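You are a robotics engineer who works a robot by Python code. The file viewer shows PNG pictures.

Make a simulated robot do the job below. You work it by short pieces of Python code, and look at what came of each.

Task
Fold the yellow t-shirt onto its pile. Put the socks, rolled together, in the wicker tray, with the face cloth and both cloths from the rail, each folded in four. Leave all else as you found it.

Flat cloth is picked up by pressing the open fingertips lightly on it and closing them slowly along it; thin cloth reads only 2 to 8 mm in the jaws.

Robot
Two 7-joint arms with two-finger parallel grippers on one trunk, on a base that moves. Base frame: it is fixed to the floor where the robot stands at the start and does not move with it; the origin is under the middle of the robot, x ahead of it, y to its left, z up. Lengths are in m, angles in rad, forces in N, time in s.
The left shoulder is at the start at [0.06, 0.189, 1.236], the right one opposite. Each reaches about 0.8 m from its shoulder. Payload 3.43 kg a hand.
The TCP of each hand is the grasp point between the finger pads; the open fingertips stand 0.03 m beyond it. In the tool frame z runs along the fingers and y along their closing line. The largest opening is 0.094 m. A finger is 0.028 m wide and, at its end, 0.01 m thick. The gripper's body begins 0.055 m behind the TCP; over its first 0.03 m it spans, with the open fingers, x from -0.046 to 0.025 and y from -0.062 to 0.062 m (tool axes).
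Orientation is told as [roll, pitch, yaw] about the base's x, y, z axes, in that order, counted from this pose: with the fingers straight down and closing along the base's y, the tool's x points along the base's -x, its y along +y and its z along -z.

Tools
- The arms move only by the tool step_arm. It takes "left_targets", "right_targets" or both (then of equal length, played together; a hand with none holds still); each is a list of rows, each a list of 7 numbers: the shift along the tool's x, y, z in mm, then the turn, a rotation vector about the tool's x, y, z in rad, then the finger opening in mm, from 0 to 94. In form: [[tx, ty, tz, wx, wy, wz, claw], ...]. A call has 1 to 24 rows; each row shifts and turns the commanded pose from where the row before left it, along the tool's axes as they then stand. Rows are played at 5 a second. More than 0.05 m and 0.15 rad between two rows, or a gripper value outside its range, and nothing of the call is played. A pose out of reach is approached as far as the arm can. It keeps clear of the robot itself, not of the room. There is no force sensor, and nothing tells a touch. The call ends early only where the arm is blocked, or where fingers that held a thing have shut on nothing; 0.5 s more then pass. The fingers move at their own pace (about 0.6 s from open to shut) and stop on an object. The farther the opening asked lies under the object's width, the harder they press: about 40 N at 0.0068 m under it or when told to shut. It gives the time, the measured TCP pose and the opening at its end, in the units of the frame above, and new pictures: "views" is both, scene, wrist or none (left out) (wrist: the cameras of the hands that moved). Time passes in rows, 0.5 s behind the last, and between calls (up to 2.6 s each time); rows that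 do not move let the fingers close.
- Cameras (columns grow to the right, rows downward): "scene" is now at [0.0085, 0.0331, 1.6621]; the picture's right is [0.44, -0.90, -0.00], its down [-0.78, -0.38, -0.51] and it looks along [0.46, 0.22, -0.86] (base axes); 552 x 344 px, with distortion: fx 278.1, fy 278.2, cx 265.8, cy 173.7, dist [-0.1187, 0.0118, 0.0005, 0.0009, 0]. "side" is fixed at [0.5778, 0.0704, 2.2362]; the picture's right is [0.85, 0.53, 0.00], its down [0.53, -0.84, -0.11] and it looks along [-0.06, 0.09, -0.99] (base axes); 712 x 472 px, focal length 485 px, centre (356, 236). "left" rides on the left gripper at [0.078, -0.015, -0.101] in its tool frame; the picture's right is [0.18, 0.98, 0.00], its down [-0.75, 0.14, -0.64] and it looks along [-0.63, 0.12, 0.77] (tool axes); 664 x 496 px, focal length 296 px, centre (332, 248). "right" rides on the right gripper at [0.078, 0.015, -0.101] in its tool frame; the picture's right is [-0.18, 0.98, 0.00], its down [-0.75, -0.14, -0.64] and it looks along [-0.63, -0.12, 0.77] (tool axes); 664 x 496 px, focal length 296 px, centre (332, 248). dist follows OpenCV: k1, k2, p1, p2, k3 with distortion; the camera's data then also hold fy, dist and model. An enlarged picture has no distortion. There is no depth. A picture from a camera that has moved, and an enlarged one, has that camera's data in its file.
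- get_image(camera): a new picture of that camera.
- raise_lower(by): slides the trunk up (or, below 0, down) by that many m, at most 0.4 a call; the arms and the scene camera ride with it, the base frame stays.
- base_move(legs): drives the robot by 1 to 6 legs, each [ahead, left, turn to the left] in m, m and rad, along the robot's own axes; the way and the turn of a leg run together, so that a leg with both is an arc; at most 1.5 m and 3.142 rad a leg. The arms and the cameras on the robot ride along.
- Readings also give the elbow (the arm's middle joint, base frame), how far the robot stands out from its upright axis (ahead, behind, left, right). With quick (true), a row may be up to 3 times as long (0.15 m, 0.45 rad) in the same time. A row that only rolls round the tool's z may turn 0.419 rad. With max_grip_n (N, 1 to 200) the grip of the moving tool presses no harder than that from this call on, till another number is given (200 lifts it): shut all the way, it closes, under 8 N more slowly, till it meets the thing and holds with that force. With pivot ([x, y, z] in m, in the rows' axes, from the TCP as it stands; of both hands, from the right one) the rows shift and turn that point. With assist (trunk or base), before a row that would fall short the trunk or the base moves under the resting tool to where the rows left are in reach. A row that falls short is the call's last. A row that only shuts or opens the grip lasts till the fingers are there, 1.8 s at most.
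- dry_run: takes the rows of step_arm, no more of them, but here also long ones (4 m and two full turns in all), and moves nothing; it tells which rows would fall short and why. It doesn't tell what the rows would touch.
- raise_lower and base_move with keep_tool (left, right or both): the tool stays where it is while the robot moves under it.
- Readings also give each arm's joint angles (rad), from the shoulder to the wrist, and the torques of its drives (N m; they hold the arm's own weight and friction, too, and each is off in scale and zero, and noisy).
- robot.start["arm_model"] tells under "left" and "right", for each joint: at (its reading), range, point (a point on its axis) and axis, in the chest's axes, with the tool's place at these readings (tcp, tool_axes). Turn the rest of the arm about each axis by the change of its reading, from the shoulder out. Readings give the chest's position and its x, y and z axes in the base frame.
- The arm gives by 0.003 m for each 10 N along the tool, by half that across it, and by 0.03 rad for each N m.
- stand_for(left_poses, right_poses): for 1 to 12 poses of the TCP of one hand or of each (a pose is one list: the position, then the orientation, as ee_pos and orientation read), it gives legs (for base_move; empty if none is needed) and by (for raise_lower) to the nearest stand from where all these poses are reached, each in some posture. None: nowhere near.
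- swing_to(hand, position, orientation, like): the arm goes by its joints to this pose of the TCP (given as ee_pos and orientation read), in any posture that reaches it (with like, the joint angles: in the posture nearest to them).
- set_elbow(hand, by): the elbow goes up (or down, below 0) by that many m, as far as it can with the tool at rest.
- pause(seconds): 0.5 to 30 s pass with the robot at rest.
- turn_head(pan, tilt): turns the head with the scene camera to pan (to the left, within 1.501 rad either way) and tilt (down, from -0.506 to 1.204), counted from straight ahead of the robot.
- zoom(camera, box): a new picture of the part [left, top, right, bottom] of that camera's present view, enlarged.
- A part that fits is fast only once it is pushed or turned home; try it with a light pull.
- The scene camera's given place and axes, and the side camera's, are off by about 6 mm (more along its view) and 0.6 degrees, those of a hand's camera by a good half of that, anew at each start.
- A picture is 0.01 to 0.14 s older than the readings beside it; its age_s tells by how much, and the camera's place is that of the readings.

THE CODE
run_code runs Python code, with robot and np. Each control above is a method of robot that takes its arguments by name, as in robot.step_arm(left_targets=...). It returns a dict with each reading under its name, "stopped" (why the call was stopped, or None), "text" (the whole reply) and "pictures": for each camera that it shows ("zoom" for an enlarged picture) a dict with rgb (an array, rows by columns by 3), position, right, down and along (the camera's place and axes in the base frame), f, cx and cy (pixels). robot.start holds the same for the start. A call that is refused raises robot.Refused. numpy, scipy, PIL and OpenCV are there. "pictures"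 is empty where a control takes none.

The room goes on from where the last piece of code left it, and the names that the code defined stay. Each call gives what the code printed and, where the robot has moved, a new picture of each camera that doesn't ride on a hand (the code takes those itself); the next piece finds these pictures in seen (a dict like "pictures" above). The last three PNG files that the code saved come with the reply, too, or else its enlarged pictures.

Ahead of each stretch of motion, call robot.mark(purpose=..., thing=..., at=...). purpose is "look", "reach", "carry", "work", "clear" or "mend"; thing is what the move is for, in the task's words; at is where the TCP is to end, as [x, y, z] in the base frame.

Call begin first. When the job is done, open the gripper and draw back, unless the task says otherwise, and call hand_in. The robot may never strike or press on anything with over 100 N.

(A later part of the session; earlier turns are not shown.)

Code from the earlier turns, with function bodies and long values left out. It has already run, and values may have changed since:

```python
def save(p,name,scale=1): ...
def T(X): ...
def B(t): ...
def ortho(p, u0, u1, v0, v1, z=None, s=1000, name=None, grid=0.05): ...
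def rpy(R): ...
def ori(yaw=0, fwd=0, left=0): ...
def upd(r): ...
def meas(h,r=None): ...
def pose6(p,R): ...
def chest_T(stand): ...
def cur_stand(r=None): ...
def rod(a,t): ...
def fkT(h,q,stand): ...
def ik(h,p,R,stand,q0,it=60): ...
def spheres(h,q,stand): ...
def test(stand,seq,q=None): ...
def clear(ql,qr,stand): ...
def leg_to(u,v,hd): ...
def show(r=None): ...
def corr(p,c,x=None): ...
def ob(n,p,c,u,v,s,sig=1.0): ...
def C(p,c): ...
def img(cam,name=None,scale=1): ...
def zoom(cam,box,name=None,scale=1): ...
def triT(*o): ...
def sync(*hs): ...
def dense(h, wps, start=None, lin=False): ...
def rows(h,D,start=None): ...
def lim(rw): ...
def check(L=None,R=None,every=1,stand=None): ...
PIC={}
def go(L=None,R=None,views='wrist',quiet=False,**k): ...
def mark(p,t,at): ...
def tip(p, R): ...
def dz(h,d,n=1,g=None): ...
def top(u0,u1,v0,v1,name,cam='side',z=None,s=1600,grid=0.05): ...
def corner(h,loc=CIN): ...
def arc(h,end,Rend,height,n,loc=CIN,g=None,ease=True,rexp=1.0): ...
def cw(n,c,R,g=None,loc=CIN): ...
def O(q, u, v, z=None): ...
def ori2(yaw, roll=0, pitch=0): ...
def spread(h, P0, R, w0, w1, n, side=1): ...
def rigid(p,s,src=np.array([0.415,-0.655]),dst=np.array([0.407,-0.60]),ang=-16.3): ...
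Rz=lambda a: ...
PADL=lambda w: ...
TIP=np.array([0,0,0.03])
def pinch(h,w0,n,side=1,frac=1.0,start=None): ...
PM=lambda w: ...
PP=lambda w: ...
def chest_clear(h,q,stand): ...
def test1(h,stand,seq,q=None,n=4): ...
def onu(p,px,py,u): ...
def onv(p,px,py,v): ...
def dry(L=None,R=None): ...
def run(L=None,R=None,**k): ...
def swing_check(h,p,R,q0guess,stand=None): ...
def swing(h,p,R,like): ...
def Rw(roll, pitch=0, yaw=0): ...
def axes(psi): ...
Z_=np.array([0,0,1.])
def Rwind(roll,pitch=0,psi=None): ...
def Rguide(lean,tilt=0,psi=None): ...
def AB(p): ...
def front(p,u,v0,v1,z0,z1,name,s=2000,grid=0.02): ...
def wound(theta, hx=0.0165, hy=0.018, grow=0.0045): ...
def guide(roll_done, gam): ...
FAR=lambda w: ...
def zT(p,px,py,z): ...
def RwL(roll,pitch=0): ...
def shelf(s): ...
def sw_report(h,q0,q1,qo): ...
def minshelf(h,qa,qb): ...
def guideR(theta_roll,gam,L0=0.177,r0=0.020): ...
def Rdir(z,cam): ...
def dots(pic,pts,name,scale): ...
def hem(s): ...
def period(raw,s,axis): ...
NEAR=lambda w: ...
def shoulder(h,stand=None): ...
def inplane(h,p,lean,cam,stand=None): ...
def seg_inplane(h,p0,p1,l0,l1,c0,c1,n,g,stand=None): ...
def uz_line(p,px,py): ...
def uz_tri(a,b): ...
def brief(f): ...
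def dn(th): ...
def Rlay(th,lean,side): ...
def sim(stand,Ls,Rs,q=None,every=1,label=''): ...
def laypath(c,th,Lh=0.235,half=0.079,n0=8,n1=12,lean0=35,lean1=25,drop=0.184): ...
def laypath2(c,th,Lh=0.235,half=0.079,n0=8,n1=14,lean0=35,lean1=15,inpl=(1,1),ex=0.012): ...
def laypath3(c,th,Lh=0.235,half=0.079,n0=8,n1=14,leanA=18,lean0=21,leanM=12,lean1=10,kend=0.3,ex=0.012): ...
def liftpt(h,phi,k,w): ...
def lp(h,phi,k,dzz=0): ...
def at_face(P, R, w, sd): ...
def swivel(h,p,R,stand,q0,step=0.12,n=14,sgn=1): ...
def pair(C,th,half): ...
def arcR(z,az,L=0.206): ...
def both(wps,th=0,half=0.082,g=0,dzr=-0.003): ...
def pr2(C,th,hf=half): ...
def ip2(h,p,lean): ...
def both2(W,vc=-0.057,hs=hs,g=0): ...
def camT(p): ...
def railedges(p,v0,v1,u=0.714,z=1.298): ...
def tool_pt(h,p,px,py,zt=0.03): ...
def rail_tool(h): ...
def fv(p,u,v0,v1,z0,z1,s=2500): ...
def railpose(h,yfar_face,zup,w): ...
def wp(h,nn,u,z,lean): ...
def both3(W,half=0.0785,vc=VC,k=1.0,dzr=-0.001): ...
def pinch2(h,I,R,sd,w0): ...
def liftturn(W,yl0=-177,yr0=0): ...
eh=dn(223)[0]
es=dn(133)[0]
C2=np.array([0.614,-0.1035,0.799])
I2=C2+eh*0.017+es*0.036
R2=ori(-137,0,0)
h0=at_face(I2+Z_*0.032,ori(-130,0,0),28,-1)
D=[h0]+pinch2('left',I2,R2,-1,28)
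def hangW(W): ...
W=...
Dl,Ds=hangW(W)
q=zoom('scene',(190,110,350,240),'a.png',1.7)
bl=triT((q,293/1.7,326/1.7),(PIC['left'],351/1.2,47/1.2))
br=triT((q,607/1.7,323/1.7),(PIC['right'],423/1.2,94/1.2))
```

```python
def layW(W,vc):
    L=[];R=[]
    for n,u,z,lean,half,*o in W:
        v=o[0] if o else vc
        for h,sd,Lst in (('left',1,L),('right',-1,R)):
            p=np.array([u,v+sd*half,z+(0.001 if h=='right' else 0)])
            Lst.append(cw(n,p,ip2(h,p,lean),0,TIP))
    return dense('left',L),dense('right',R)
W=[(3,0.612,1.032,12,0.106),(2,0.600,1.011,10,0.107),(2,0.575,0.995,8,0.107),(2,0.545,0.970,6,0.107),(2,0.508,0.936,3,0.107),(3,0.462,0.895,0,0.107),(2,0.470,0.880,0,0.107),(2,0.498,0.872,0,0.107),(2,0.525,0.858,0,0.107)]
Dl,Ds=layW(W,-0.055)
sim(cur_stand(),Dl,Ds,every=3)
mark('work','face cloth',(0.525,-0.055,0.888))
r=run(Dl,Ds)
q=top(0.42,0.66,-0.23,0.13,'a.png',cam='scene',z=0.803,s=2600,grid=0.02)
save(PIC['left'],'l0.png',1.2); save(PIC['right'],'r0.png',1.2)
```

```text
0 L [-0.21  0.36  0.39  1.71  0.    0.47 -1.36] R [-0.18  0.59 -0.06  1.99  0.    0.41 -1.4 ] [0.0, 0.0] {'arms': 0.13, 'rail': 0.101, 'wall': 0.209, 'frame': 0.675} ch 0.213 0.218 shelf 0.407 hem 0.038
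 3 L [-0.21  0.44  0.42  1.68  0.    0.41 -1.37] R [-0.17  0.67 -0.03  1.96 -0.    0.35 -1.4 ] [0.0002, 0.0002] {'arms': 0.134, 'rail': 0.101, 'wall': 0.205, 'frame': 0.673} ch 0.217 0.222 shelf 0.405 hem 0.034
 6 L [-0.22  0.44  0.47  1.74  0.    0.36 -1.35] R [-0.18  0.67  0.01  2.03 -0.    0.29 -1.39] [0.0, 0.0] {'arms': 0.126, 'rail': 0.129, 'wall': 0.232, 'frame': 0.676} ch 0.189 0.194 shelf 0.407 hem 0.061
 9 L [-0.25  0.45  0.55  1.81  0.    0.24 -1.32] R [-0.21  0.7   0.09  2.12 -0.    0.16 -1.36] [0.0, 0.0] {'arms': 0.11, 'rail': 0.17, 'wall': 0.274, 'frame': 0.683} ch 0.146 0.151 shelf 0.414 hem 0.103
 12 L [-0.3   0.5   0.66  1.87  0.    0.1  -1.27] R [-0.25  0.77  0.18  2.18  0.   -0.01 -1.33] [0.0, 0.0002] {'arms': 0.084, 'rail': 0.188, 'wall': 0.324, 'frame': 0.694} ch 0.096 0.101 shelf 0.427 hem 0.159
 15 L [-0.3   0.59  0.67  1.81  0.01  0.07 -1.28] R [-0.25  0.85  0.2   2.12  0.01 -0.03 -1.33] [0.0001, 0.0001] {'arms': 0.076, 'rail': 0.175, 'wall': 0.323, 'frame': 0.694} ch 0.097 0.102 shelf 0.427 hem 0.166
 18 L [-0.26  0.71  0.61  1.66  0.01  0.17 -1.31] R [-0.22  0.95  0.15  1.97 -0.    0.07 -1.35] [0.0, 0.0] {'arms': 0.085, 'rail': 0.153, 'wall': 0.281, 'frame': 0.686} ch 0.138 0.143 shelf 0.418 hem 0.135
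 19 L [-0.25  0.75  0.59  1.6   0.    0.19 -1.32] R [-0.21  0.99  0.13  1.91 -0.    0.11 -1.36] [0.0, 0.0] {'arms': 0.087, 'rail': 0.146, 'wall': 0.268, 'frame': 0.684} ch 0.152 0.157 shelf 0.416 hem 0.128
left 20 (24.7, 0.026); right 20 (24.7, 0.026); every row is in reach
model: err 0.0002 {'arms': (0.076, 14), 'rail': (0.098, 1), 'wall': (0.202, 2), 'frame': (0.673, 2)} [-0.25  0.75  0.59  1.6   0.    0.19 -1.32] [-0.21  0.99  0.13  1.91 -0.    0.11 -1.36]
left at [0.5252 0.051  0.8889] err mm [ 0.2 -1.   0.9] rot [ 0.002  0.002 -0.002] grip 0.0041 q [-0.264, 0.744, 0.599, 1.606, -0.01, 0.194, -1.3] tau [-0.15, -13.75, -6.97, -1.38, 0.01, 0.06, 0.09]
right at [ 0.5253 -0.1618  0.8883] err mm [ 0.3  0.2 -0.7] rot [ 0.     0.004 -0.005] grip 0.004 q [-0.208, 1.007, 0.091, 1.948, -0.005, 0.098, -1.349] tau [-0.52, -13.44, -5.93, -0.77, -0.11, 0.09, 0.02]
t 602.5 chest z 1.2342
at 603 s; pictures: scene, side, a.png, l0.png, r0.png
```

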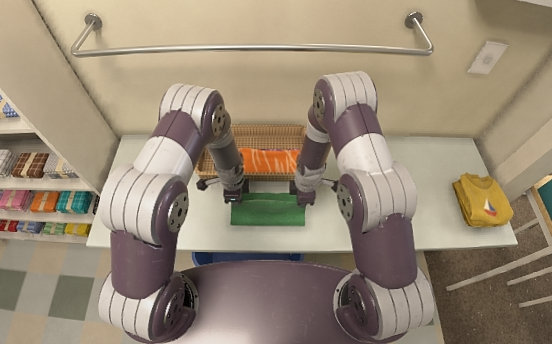

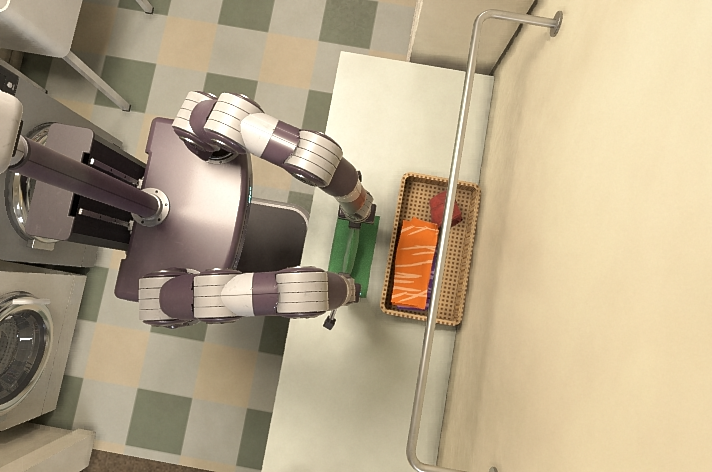

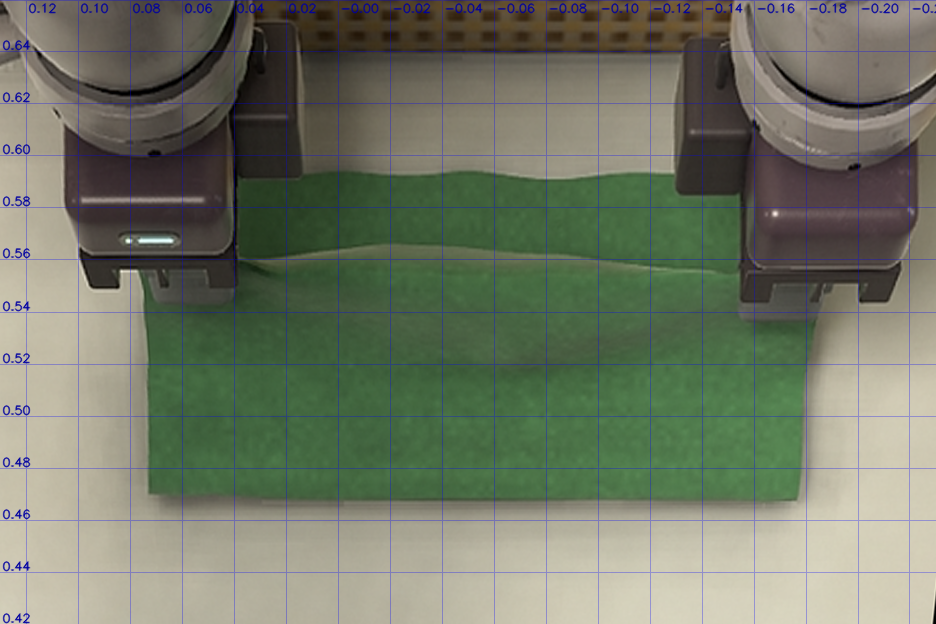

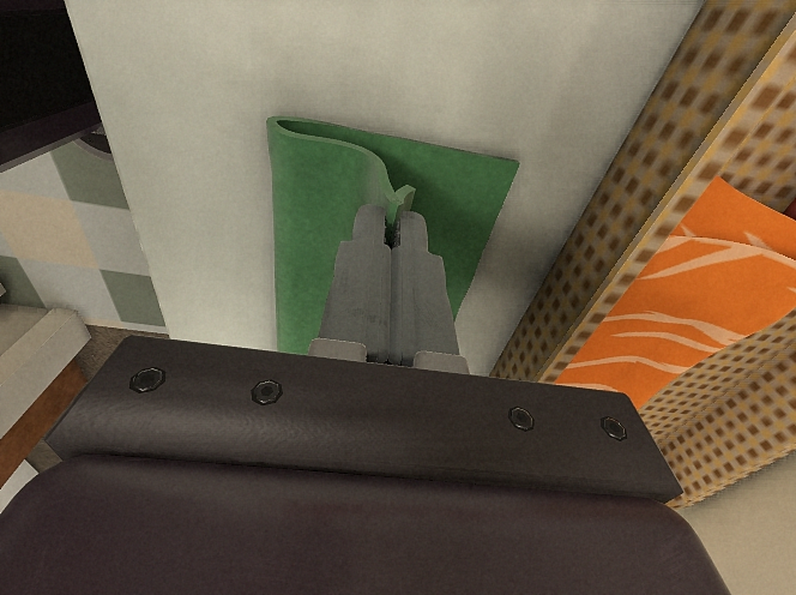

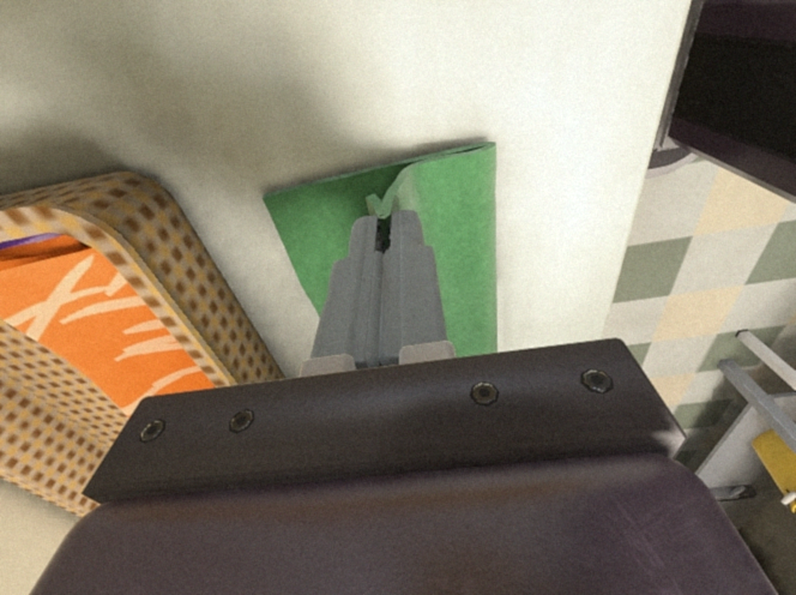

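```python
print('BL',zT(PIC['left'],518/1.2,161/1.2,0.803),'BR',zT(PIC['right'],264/1.2,196/1.2,0.803))
print('fold L',zT(PIC['left'],268/1.2,120/1.2,0.806),'fold R',zT(PIC['right'],495/1.2,146/1.2,0.806))
z1=zoom('left',(200,70,460,260),'a.png',1.4); z2=zoom('right',(190,70,450,260),'b.png',1.4)
q=top(0.42,0.66,-0.23,0.13,'c.png',cam='side',z=0.803,s=2600,grid=0.02)
```

```text
BL [0.5876 0.0764 0.803 ] BR [ 0.5946 -0.172   0.803 ]
fold L [0.4624 0.0735 0.806 ] fold R [ 0.47   -0.1757  0.806 ]
at 603 s; pictures: a.png, b.png, c.png
```

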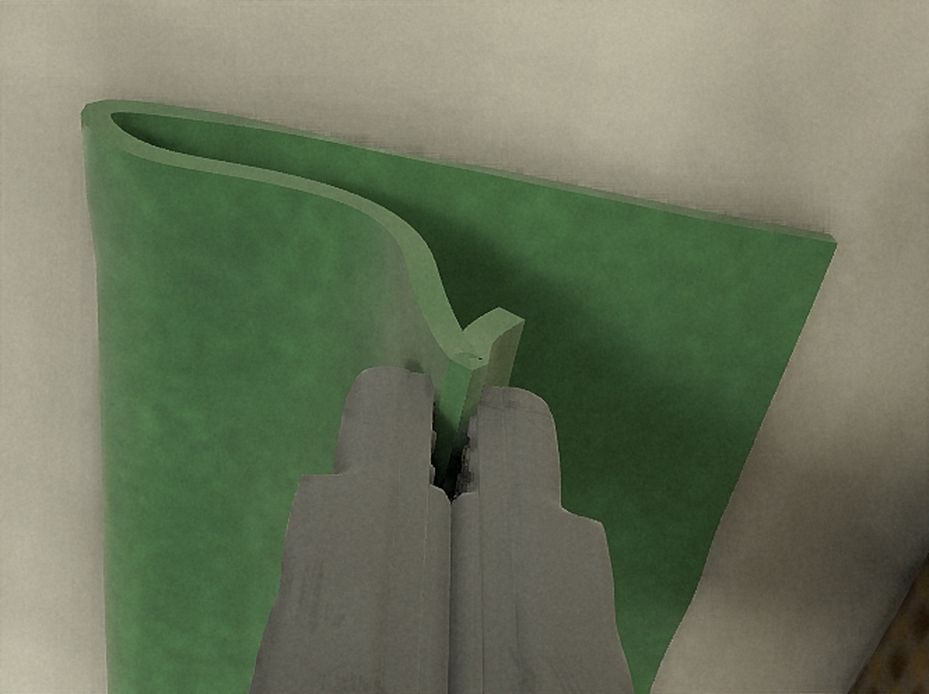

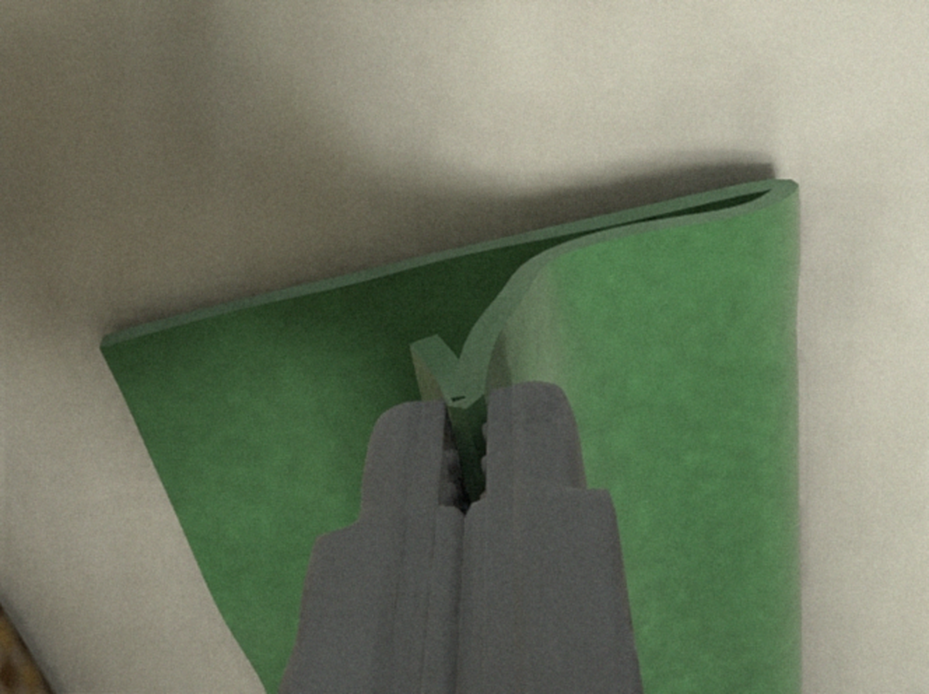

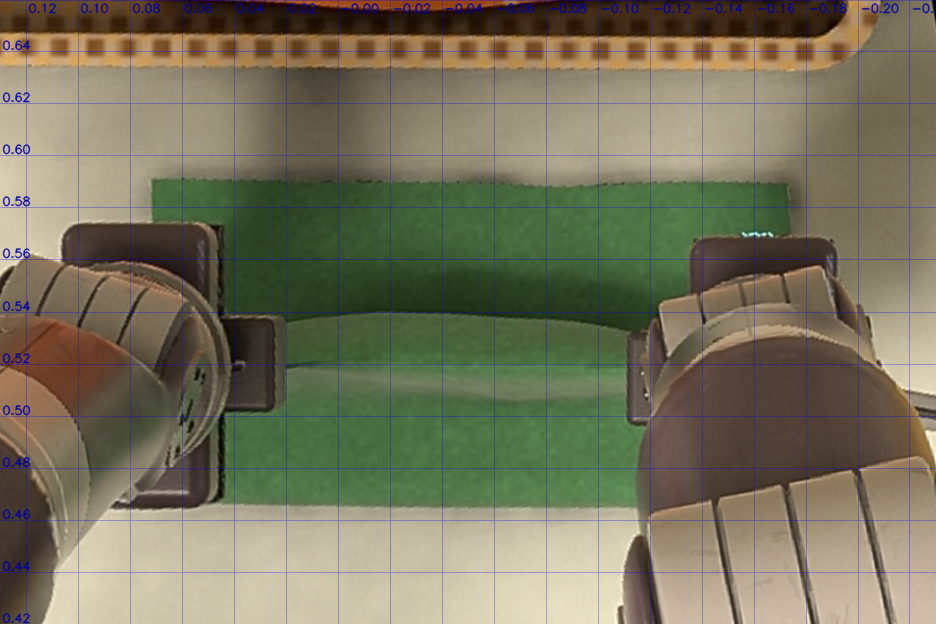

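```python
mark('work','face cloth',(0.55,-0.048,0.834))
S={}
for h,X,v,z,sd,R in (('left',0.5470,0.058,0.8032,-1,ori(-90,0,0)),('right',0.5540,-0.154,0.8040,1,ori(90,0,0))):
    c=X+0.002
    D=dense(h,[cw(2,(c-0.001,v,0.838),R,0,TIP),cw(2,(c+0.005,v,0.818),R,0,TIP),cw(2,(c+0.0005,v,z+0.001),R,0,TIP),cw(1,(c,v,z),R,0,TIP)])
    D+=spread(h,np.array([X,v,z]),R,4,30,5,side=sd); D.append(D[-1]); p=D[-1][0]
    D+=[(p+Z_*0.005,R,30.),(p+Z_*0.016,R,30.),(p+Z_*0.032,R,30.)]
    S[h]=D
r=run(S['left'],S['right'])
q=top(0.42,0.66,-0.23,0.13,'a.png',cam='scene',z=0.805,s=2600,grid=0.02)
z1=zoom('left',(150,50,480,300),'l0.png',1.3); z2=zoom('right',(180,50,510,300),'r0.png',1.3)
```

```text
left 16 (17.9, 0.0); right 16 (22.5, 0.0); every row is in reach
model: err 0.0002 {'arms': (0.085, 5), 'rail': (0.127, 15), 'wall': (0.224, 11), 'frame': (0.686, 0)} [-0.21  0.89  0.54  1.44  0.    0.27 -1.36] [-0.21  1.15  0.03  1.74 -0.    0.22 -1.36]
left at [0.5609 0.0569 0.8662] err mm [-1.1 -1.1  1. ] rot [ 0.002  0.003 -0.002] grip 0.0298 q [-0.223, 0.885, 0.543, 1.442, -0.003, 0.276, -1.349] tau [0.11, -15.12, -7.87, -2.43, 0.03, 0.08, -0.04]
right at [ 0.5686 -0.1536  0.8658] err mm [-0.4  0.4 -0.2] rot [ 0.     0.005 -0.003] grip 0.0296 q [-0.204, 1.134, 0.054, 1.733, 0.005, 0.222, -1.367] tau [-0.13, -13.95, -7.21, -1.81, 0.02, 0.1, -0.02]
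t 606.6 chest z 1.2342
at 607 s; pictures: scene, side, a.png, l0.png, r0.png
```

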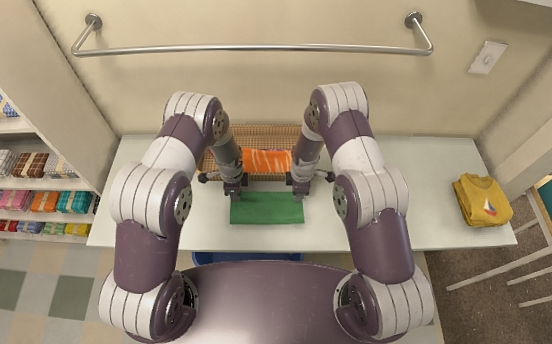

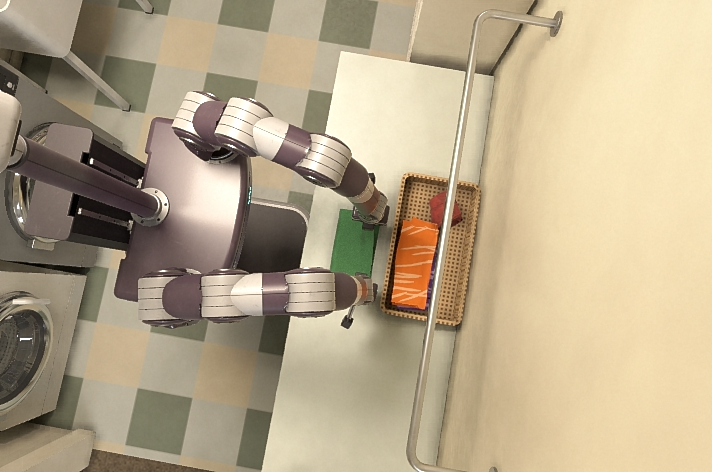

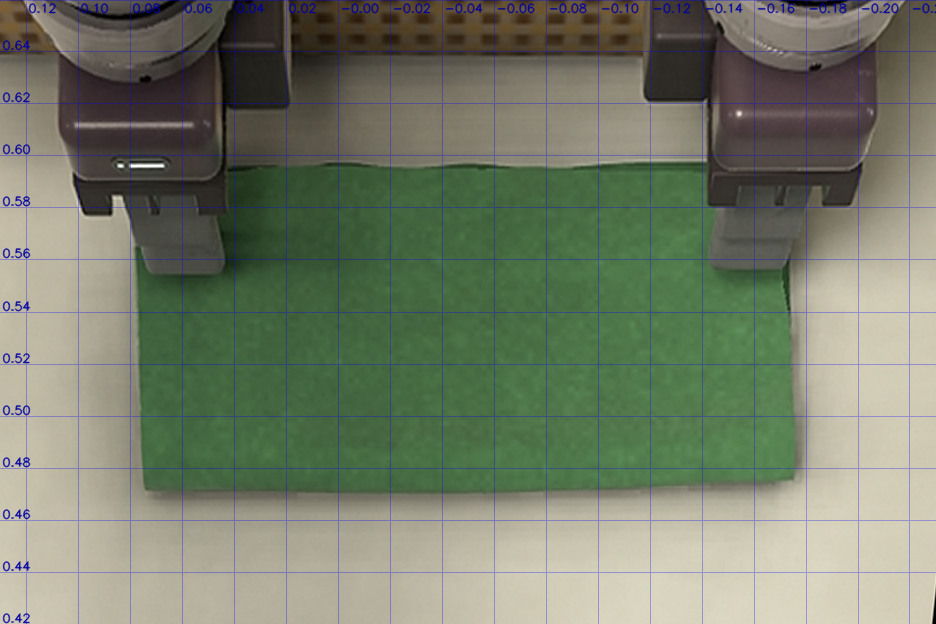

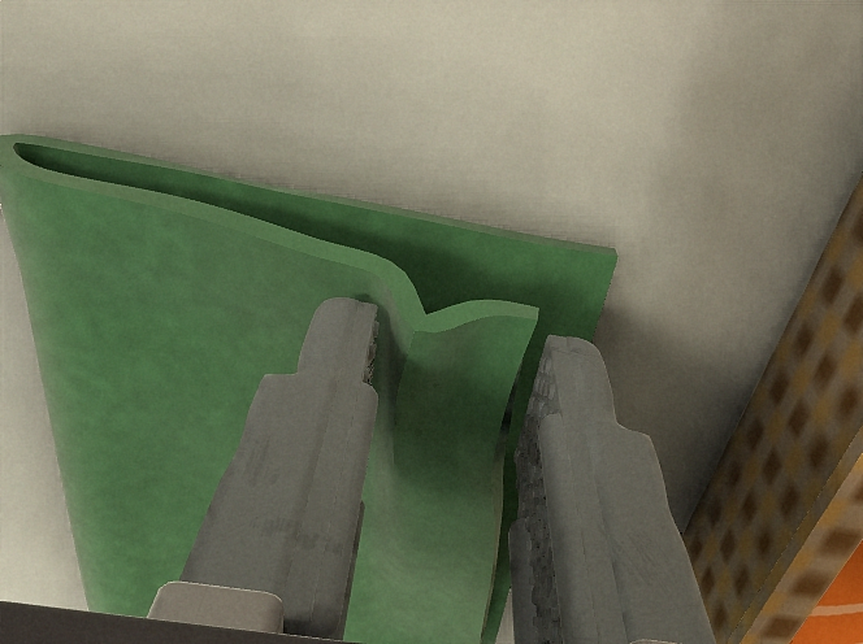

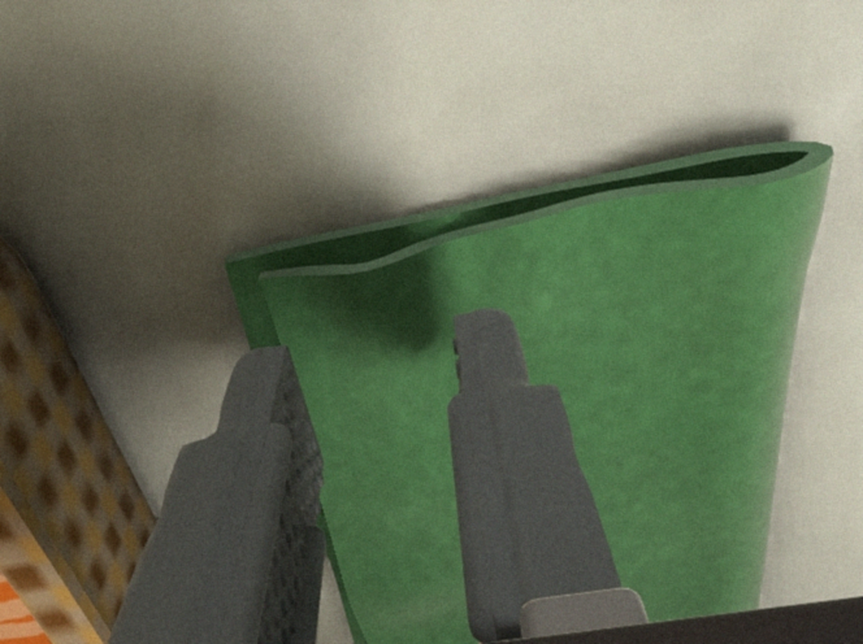

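```python
qs=zoom('scene',(195,130,275,205),'a.png',1.6)
qd=zoom('side',(335,165,405,235),'b.png',1.6)
print(T(qs['position']),T(qd['position']),meas('left'))
```

```text
[ 0.124  -0.0447  1.6755] [ 0.5618 -0.1541  2.2328] (array([0.5609, 0.0569, 0.8662]), array([[ 0.0018,  1.    , -0.003 ],
       [ 1.    , -0.0018,  0.002 ],
       [ 0.002 , -0.003 , -1.    ]]))
at 607 s; pictures: a.png, b.png
```

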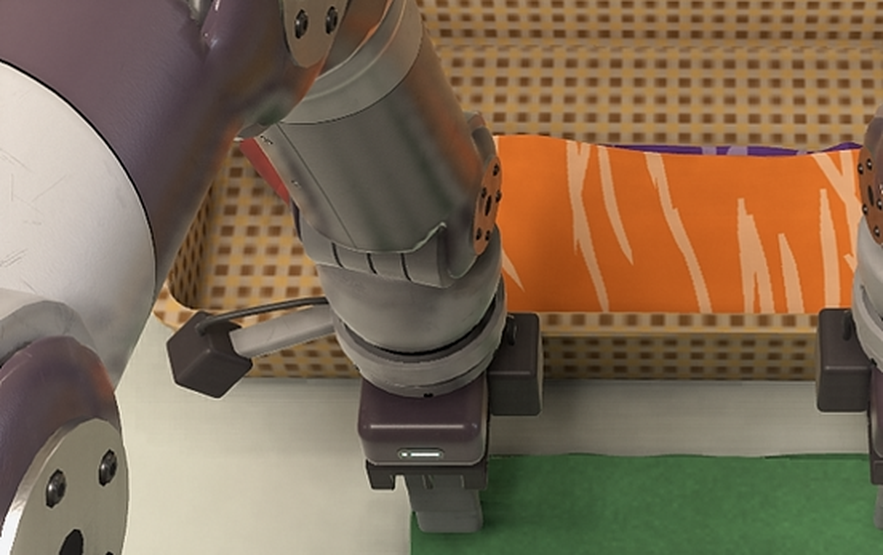

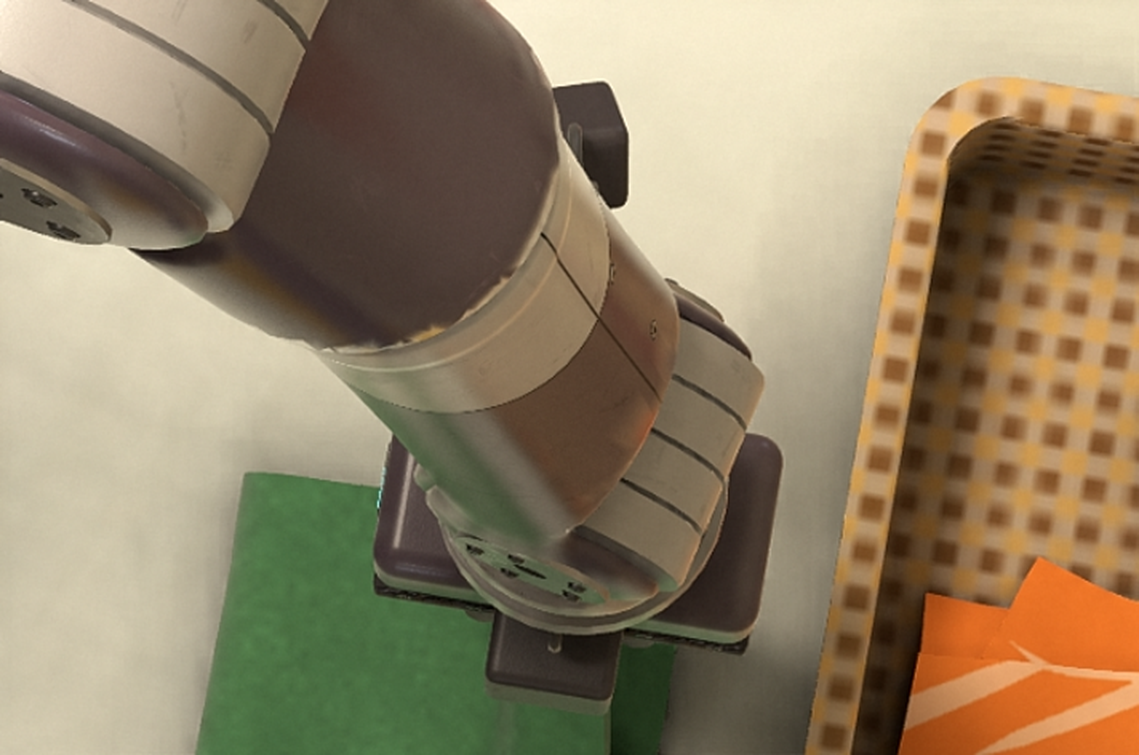

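```python
st=cur_stand(); Rl=ori(-180,0,0); Rr=ori(0,0,0)
Pn=np.array([0.485,-0.0495,0.801]); Pf=np.array([0.581,-0.0495,0.801])
q0=sim(st,[cw(1,(0.581,0.075,0.84),Rl,34,TIP)[1:]],[cw(1,Pn,Rr,34,TIP)[1:]])
for fw,lf in ((0,15),(8,12),(8,18),(12,18),(12,24),(16,20),(6,26)):
    Dr=[cw(1,Pn+Z_*0.015,ori(0,fw*k,lf*k),0,TIP)[1:] for k in (0.3,0.6,1)]
    print(fw,lf,end=': ')
    qq={h:q0[h] for h in q0}
    qq['right'],e=ik('right',*cw(1,Pn+Z_*0.015,ori(0,8,5),0,TIP)[1:3],st,qq['right'])
    qq['right'],e=ik('right',*Dr[-1][:2],st,qq['right'])
    sim(st,[cw(1,Pf,Rl,34,TIP)[1:]],Dr[-1:],q=qq)
    print('   ',robot.dry_run(left_targets=rows('left',[cw(1,(0.581,0.075,0.84),Rl,34,TIP)[1:]]*3+[cw(1,Pf+Z_*0.02,Rl,34,TIP)[1:],cw(1,Pf,Rl,34,TIP)[1:]]),right_targets=rows('right',[cw(1,Pn+Z_*0.02,Rr,34,TIP)[1:],cw(1,Pn+Z_*0.015,ori(0,8,5),0,TIP)[1:]]+Dr[-1:]*3))['text'])
```

```text
0 L [-0.16  0.93  0.48  1.42 -0.    0.32 -2.97] R [-0.55  1.21  0.05  1.83  0.02  0.05  0.53] [0.0006, 0.0002] {'arms': 0.011, 'rail': 0.132, 'wall': 0.172, 'frame': 0.779} ch 0.171 0.068 shelf 0.413 hem 0.054
0 15:  0 L [-0.44  1.15  0.39  1.19  0.    0.41 -2.7 ] R [-0.39  1.23 -0.04  2.   -1.02 -0.28  1.4 ] [0.0, 0.0] {'arms': -0.02, 'rail': 0.156, 'wall': 0.172, 'frame': 0.764} ch 0.119 0.064 shelf 0.497 hem 0.074
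    every row is in reach
8 12:  0 L [-0.44  1.15  0.39  1.19  0.    0.41 -2.7 ] R [-0.47  1.13  0.14  2.   -0.35 -0.36  0.81] [0.0, 0.0001] {'arms': -0.037, 'rail': 0.156, 'wall': 0.172, 'frame': 0.776} ch 0.119 0.05 shelf 0.497 hem 0.074
    every row is in reach
8 18:  0 L [-0.44  1.15  0.39  1.19  0.    0.41 -2.7 ] R [-0.4   1.15  0.14  2.01 -0.53 -0.48  0.9 ] [0.0, 0.0] {'arms': -0.023, 'rail': 0.156, 'wall': 0.172, 'frame': 0.765} ch 0.119 0.052 shelf 0.497 hem 0.074
    every row is in reach
12 18:  0 L [-0.44  1.15  0.39  1.19  0.    0.41 -2.7 ] R [-0.42  1.14  0.19  2.03 -0.37 -0.57  0.77] [0.0, 0.0] {'arms': -0.03, 'rail': 0.156, 'wall': 0.172, 'frame': 0.772} ch 0.119 0.048 shelf 0.497 hem 0.074
    every row is in reach
12 24:  0 L [-0.44  1.15  0.39  1.19  0.    0.41 -2.7 ] R [-0.34  1.17  0.2   2.03 -0.53 -0.67  0.82] [0.0, 0.0] {'arms': -0.013, 'rail': 0.156, 'wall': 0.172, 'frame': 0.749} ch 0.119 0.052 shelf 0.497 hem 0.074
    every row is in reach
16 20:  0 L [-0.44  1.15  0.39  1.19  0.    0.41 -2.7 ] R [-0.42  1.15  0.23  2.05 -0.31 -0.71  0.7 ] [0.0, 0.0] {'arms': -0.033, 'rail': 0.156, 'wall': 0.172, 'frame': 0.772} ch 0.119 0.048 shelf 0.497 hem 0.074
    every row is in reach
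6 26:  0 L [-0.44  1.15  0.39  1.19  0.    0.41 -2.7 ] R [-0.29  1.2   0.12  2.01 -0.8  -0.58  1.05] [0.0, 0.0] {'arms': 0.003, 'rail': 0.156, 'wall': 0.172, 'frame': 0.733} ch 0.119 0.059 shelf 0.497 hem 0.074
    every row is in reach
at 607 s; pictures: scene, side
```

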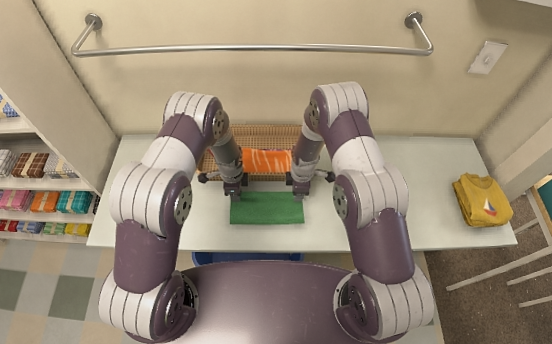

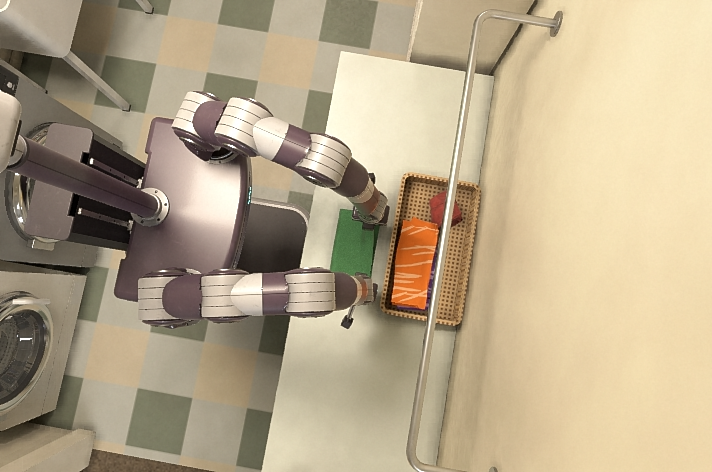

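```python
mark('reach','face cloth',(0.4855,-0.0495,0.855))
Ds=dense('right',[cw(5,(0.53,-0.11,0.842),ori(49,0,0),32,TIP),cw(6,(0.4855,-0.0495,0.826),Rr,34,TIP)])
Dl=dense('left',[cw(5,(0.575,0.08,0.845),ori(-127,0,0),32,TIP),cw(6,(0.583,0.088,0.845),ori(-172,0,0),34,TIP)])
sim(cur_stand(),Dl,Ds,every=3)
r=run(Dl,Ds)
ortho(PIC['right'],0.43,0.56,-0.20,0.10,z=0.806,s=3200,name='r.png',grid=0.02)
ortho(PIC['left'],0.50,0.63,-0.20,0.10,z=0.805,s=3200,name='l.png',grid=0.02); save(PIC['left'],'l0.png',1.2)
```

```text
0 L [-0.2   0.89  0.54  1.43  0.    0.28 -1.5 ] R [-0.23  1.12  0.06  1.75 -0.    0.21 -1.2 ] [0.0, 0.0] {'arms': 0.089, 'rail': 0.131, 'wall': 0.23, 'frame': 0.699} ch 0.169 0.172 shelf 0.398 hem 0.088
 3 L [-0.16  0.88  0.53  1.43  0.    0.3  -1.92] R [-0.32  1.09  0.08  1.81 -0.    0.16 -0.68] [0.0002, 0.0] {'arms': 0.076, 'rail': 0.136, 'wall': 0.23, 'frame': 0.74} ch 0.174 0.166 shelf 0.388 hem 0.08
 6 L [-0.14  0.89  0.52  1.42  0.    0.32 -2.33] R [-0.41  1.08  0.1   1.85  0.    0.12 -0.16] [0.0002, 0.0001] {'arms': 0.057, 'rail': 0.134, 'wall': 0.202, 'frame': 0.768} ch 0.175 0.105 shelf 0.399 hem 0.065
 9 L [-0.13  0.9   0.51  1.4   0.    0.33 -2.74] R [-0.51  1.1   0.11  1.85  0.01  0.09  0.36] [0.0002, 0.0001] {'arms': 0.033, 'rail': 0.132, 'wall': 0.178, 'frame': 0.779} ch 0.175 0.068 shelf 0.404 hem 0.052
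 10 L [-0.13  0.9   0.51  1.4   0.    0.33 -2.87] R [-0.55  1.11  0.11  1.84  0.01  0.08  0.54] [0.0002, 0.0001] {'arms': 0.025, 'rail': 0.131, 'wall': 0.173, 'frame': 0.779} ch 0.175 0.062 shelf 0.404 hem 0.05
left 11 (7.1, 0.131); right 11 (13.7, 0.143); every row is in reach
model: err 0.0002 {'arms': (0.025, 10), 'rail': (0.131, 0), 'wall': (0.173, 10), 'frame': (0.699, 0)} [-0.13  0.9   0.51  1.4   0.    0.33 -2.87] [-0.55  1.11  0.11  1.84  0.01  0.08  0.54]
left at [0.5825 0.087  0.8757] err mm [-0.5 -1.   0.7] rot [ 0.002  0.002 -0.002] grip 0.0328 q [-0.141, 0.888, 0.515, 1.407, -0.003, 0.332, -2.862] tau [-0.12, -15.31, -7.94, -2.58, 0.0, -0.05, 0.02]
right at [ 0.4853 -0.0484  0.8563] err mm [-0.2  1.1  0.3] rot [ 0.     0.007 -0.006] grip 0.0326 q [-0.545, 1.087, 0.14, 1.834, 0.03, 0.086, 0.522] tau [-0.37, -13.24, -6.33, -0.98, 0.0, 0.05, -0.02]
t 609.8 chest z 1.2342
at 610 s; pictures: scene, side, r.png, l.png, l0.png
```

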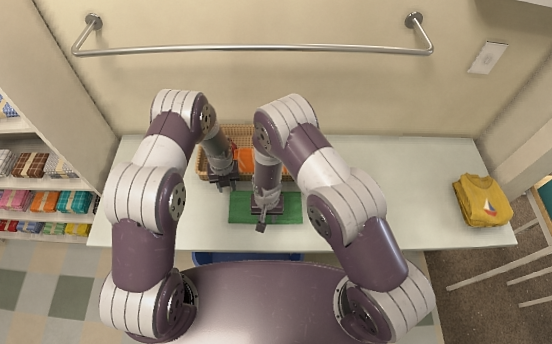

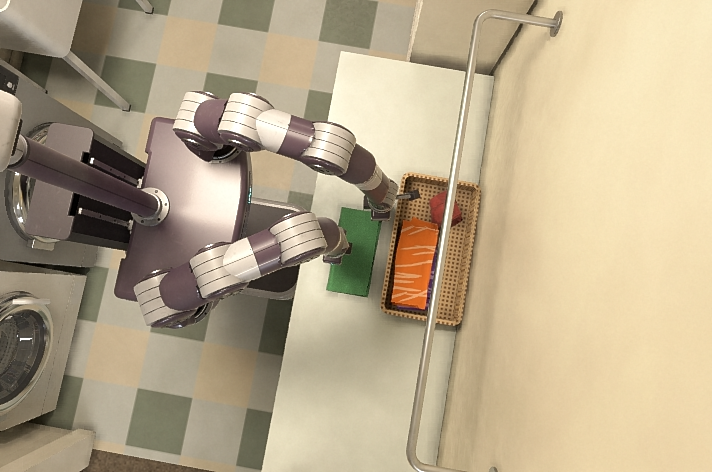

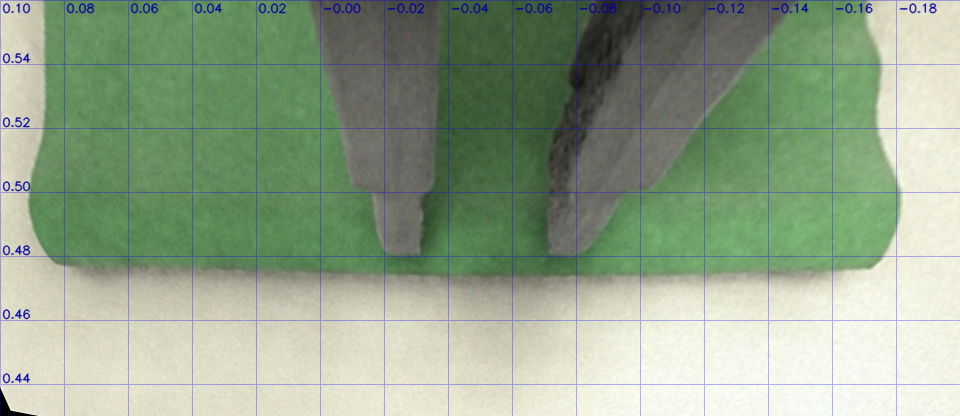

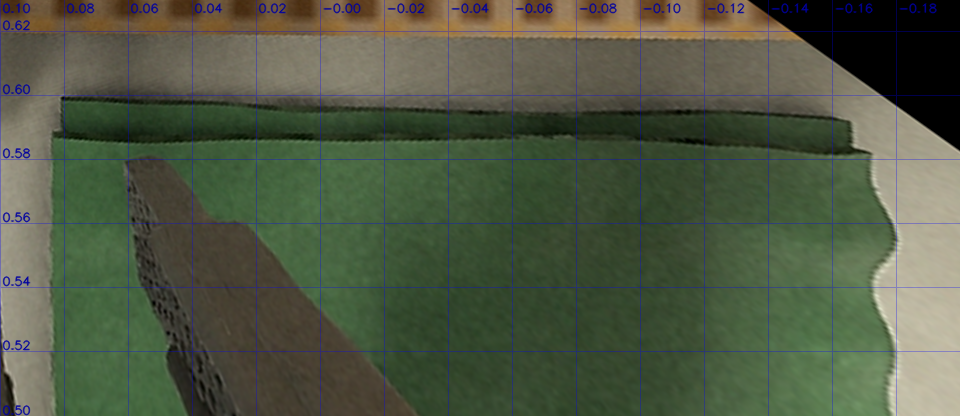

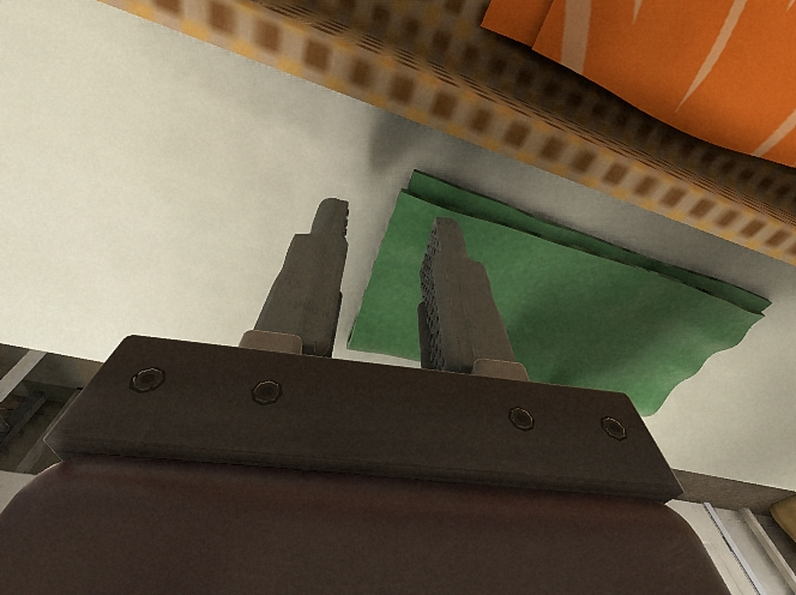

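```python
P0=np.array([0.487,-0.047,0.801])
mark('reach','face cloth',tuple(P0+Z_*0.03))
D=[cw(1,P0+Z_*dz,Rr,34,TIP)[1:] for dz in (0.013,0.005,0.001,0)]
D+=[cw(1,P0,Rr,w,TIP)[1:] for w in (34,28,22,16,10,4,0,0)]
D+=[cw(1,P0+[du,0,dz],Rr,0,TIP)[1:] for du,dz in ((0,0.003),(-0.001,0.009),(-0.002,0.016))]
r=run(None,D,max_grip_n=25)
save(PIC['right'],'r0.png',1.2)
pl=img('left'); z1=zoom('left',(300,110,664,380),'l0.png',1.4)
ortho(pl,0.50,0.63,-0.20,0.10,z=0.805,s=3200,name='l.png',grid=0.02)
```

```text
right 15 (12.3, 0.0); every row is in reach
model: err 0.0001 {'arms': (0.02, 0), 'rail': (0.132, 0), 'wall': (0.174, 0), 'frame': (0.78, 0)} [-0.14  0.89  0.52  1.41 -0.    0.33 -2.86] [-0.55  1.12  0.14  1.81  0.    0.07  0.55]
right at [ 0.4842 -0.0464  0.8472] err mm [-0.8  0.6  0.2] rot [-0.002  0.007 -0.006] grip 0.0053 q [-0.552, 1.11, 0.147, 1.812, 0.024, 0.075, 0.536] tau [-0.59, -13.05, -6.35, -1.17, -0.1, 0.14, 0.05]
t 613.6 chest z 1.2341
at 614 s; pictures: scene, side, r0.png, l0.png, l.png
```

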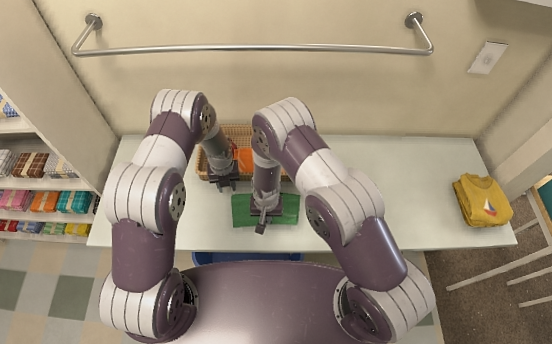

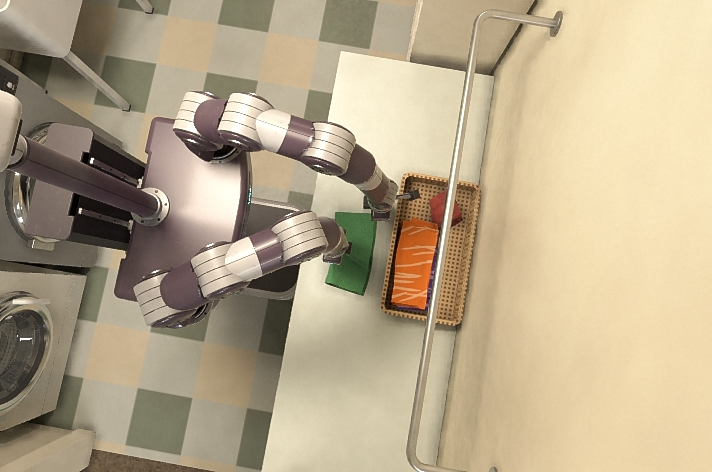

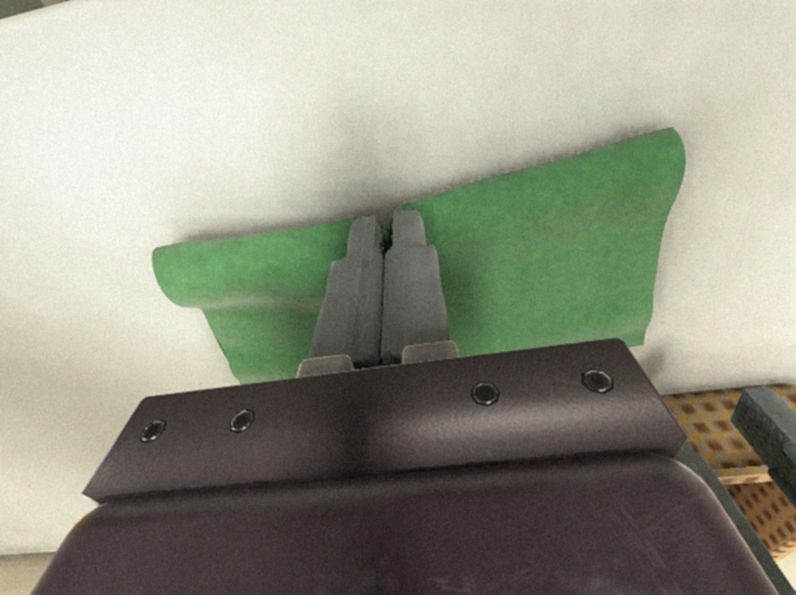

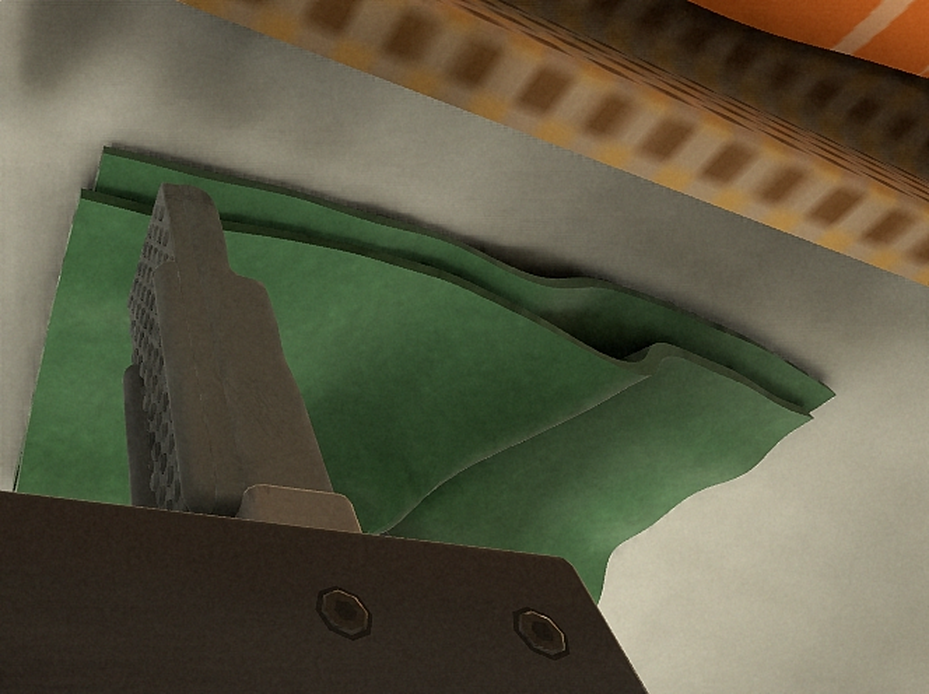

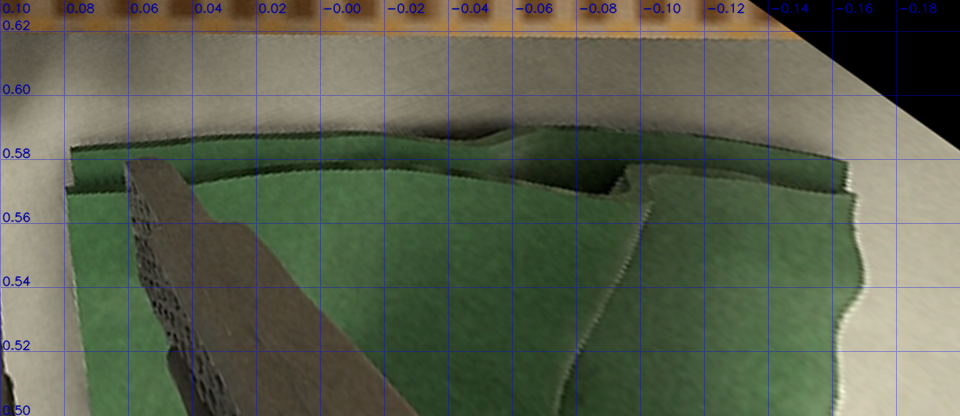

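```python
Pn=np.array([0.485,-0.047,0.815])
Ds=dense('right',[cw(2,Pn+Z_*0.001,ori(0,9,5.6),0,TIP),cw(2,Pn,ori(0,9,15),0,TIP),cw(3,Pn,ori(0,5,29),0,TIP),cw(2,Pn,ori(0,5,29),0,TIP)])
Dl=dense('left',[cw(3,(0.582,0.075,0.846),ori(-174,0,0),34,TIP),cw(6,(0.577,-0.046,0.838),Rl,38,TIP)])
sim(cur_stand(),Dl,Ds); dry(Dl,Ds)
```

```text
0 L [-0.14  0.9   0.51  1.4   0.    0.33 -2.88] R [-0.55  1.09  0.19  1.86 -0.   -0.09  0.56] [0.0, 0.0001] {'arms': 0.022, 'rail': 0.132, 'wall': 0.173, 'frame': 0.78} ch 0.175 0.054 shelf 0.405 hem 0.049
 1 L [-0.15  0.9   0.51  1.4   0.    0.33 -2.88] R [-0.55  1.07  0.23  1.91 -0.01 -0.26  0.56] [0.0, 0.0] {'arms': 0.02, 'rail': 0.132, 'wall': 0.173, 'frame': 0.78} ch 0.174 0.049 shelf 0.408 hem 0.049
 2 L [-0.16  0.9   0.51  1.4   0.    0.33 -2.87] R [-0.5   1.07  0.25  1.93 -0.25 -0.34  0.74] [0.0001, 0.0] {'arms': 0.027, 'rail': 0.133, 'wall': 0.173, 'frame': 0.779} ch 0.173 0.049 shelf 0.412 hem 0.049
 3 L [-0.19  0.9   0.51  1.39  0.    0.34 -2.87] R [-0.44  1.09  0.25  1.95 -0.41 -0.43  0.84] [0.0001, 0.0001] {'arms': 0.034, 'rail': 0.134, 'wall': 0.173, 'frame': 0.775} ch 0.171 0.05 shelf 0.419 hem 0.049
 4 L [-0.22  0.91  0.51  1.38  0.    0.34 -2.85] R [-0.38  1.11  0.24  1.95 -0.6  -0.49  0.95] [0.0, 0.0] {'arms': 0.041, 'rail': 0.135, 'wall': 0.173, 'frame': 0.76} ch 0.167 0.054 shelf 0.429 hem 0.05
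 5 L [-0.27  0.92  0.5   1.37  0.    0.36 -2.82] R [-0.31  1.14  0.22  1.95 -0.76 -0.55  1.04] [0.0, 0.0] {'arms': 0.036, 'rail': 0.138, 'wall': 0.174, 'frame': 0.741} ch 0.163 0.058 shelf 0.442 hem 0.051
 6 L [-0.32  0.94  0.49  1.34  0.    0.37 -2.79] R [-0.26  1.18  0.2   1.94 -0.91 -0.6   1.12] [0.0, 0.0] {'arms': 0.026, 'rail': 0.141, 'wall': 0.174, 'frame': 0.723} ch 0.157 0.062 shelf 0.457 hem 0.053
 7 L [-0.38  0.97  0.47  1.31  0.    0.4  -2.75] R [-0.26  1.18  0.2   1.94 -0.91 -0.6   1.12] [0.0, 0.0] {'arms': 0.019, 'rail': 0.145, 'wall': 0.175, 'frame': 0.723} ch 0.149 0.062 shelf 0.475 hem 0.055
 8 L [-0.44  1.01  0.44  1.26  0.    0.43 -2.7 ] R [-0.26  1.18  0.2   1.94 -0.91 -0.6   1.12] [0.0, 0.0] {'arms': 0.017, 'rail': 0.15, 'wall': 0.176, 'frame': 0.723} ch 0.141 0.062 shelf 0.494 hem 0.058
left 9 (29.5, 0.017); right 9 (3.5, 0.093); every row is in reach
model: err 0.0001 {'arms': (0.017, 8), 'rail': (0.132, 0), 'wall': (0.173, 0), 'frame': (0.723, 6)} [-0.44  1.01  0.44  1.26  0.    0.43 -2.7 ] [-0.26  1.18  0.2   1.94 -0.91 -0.6   1.12]
at 614 s; pictures: scene, side
```

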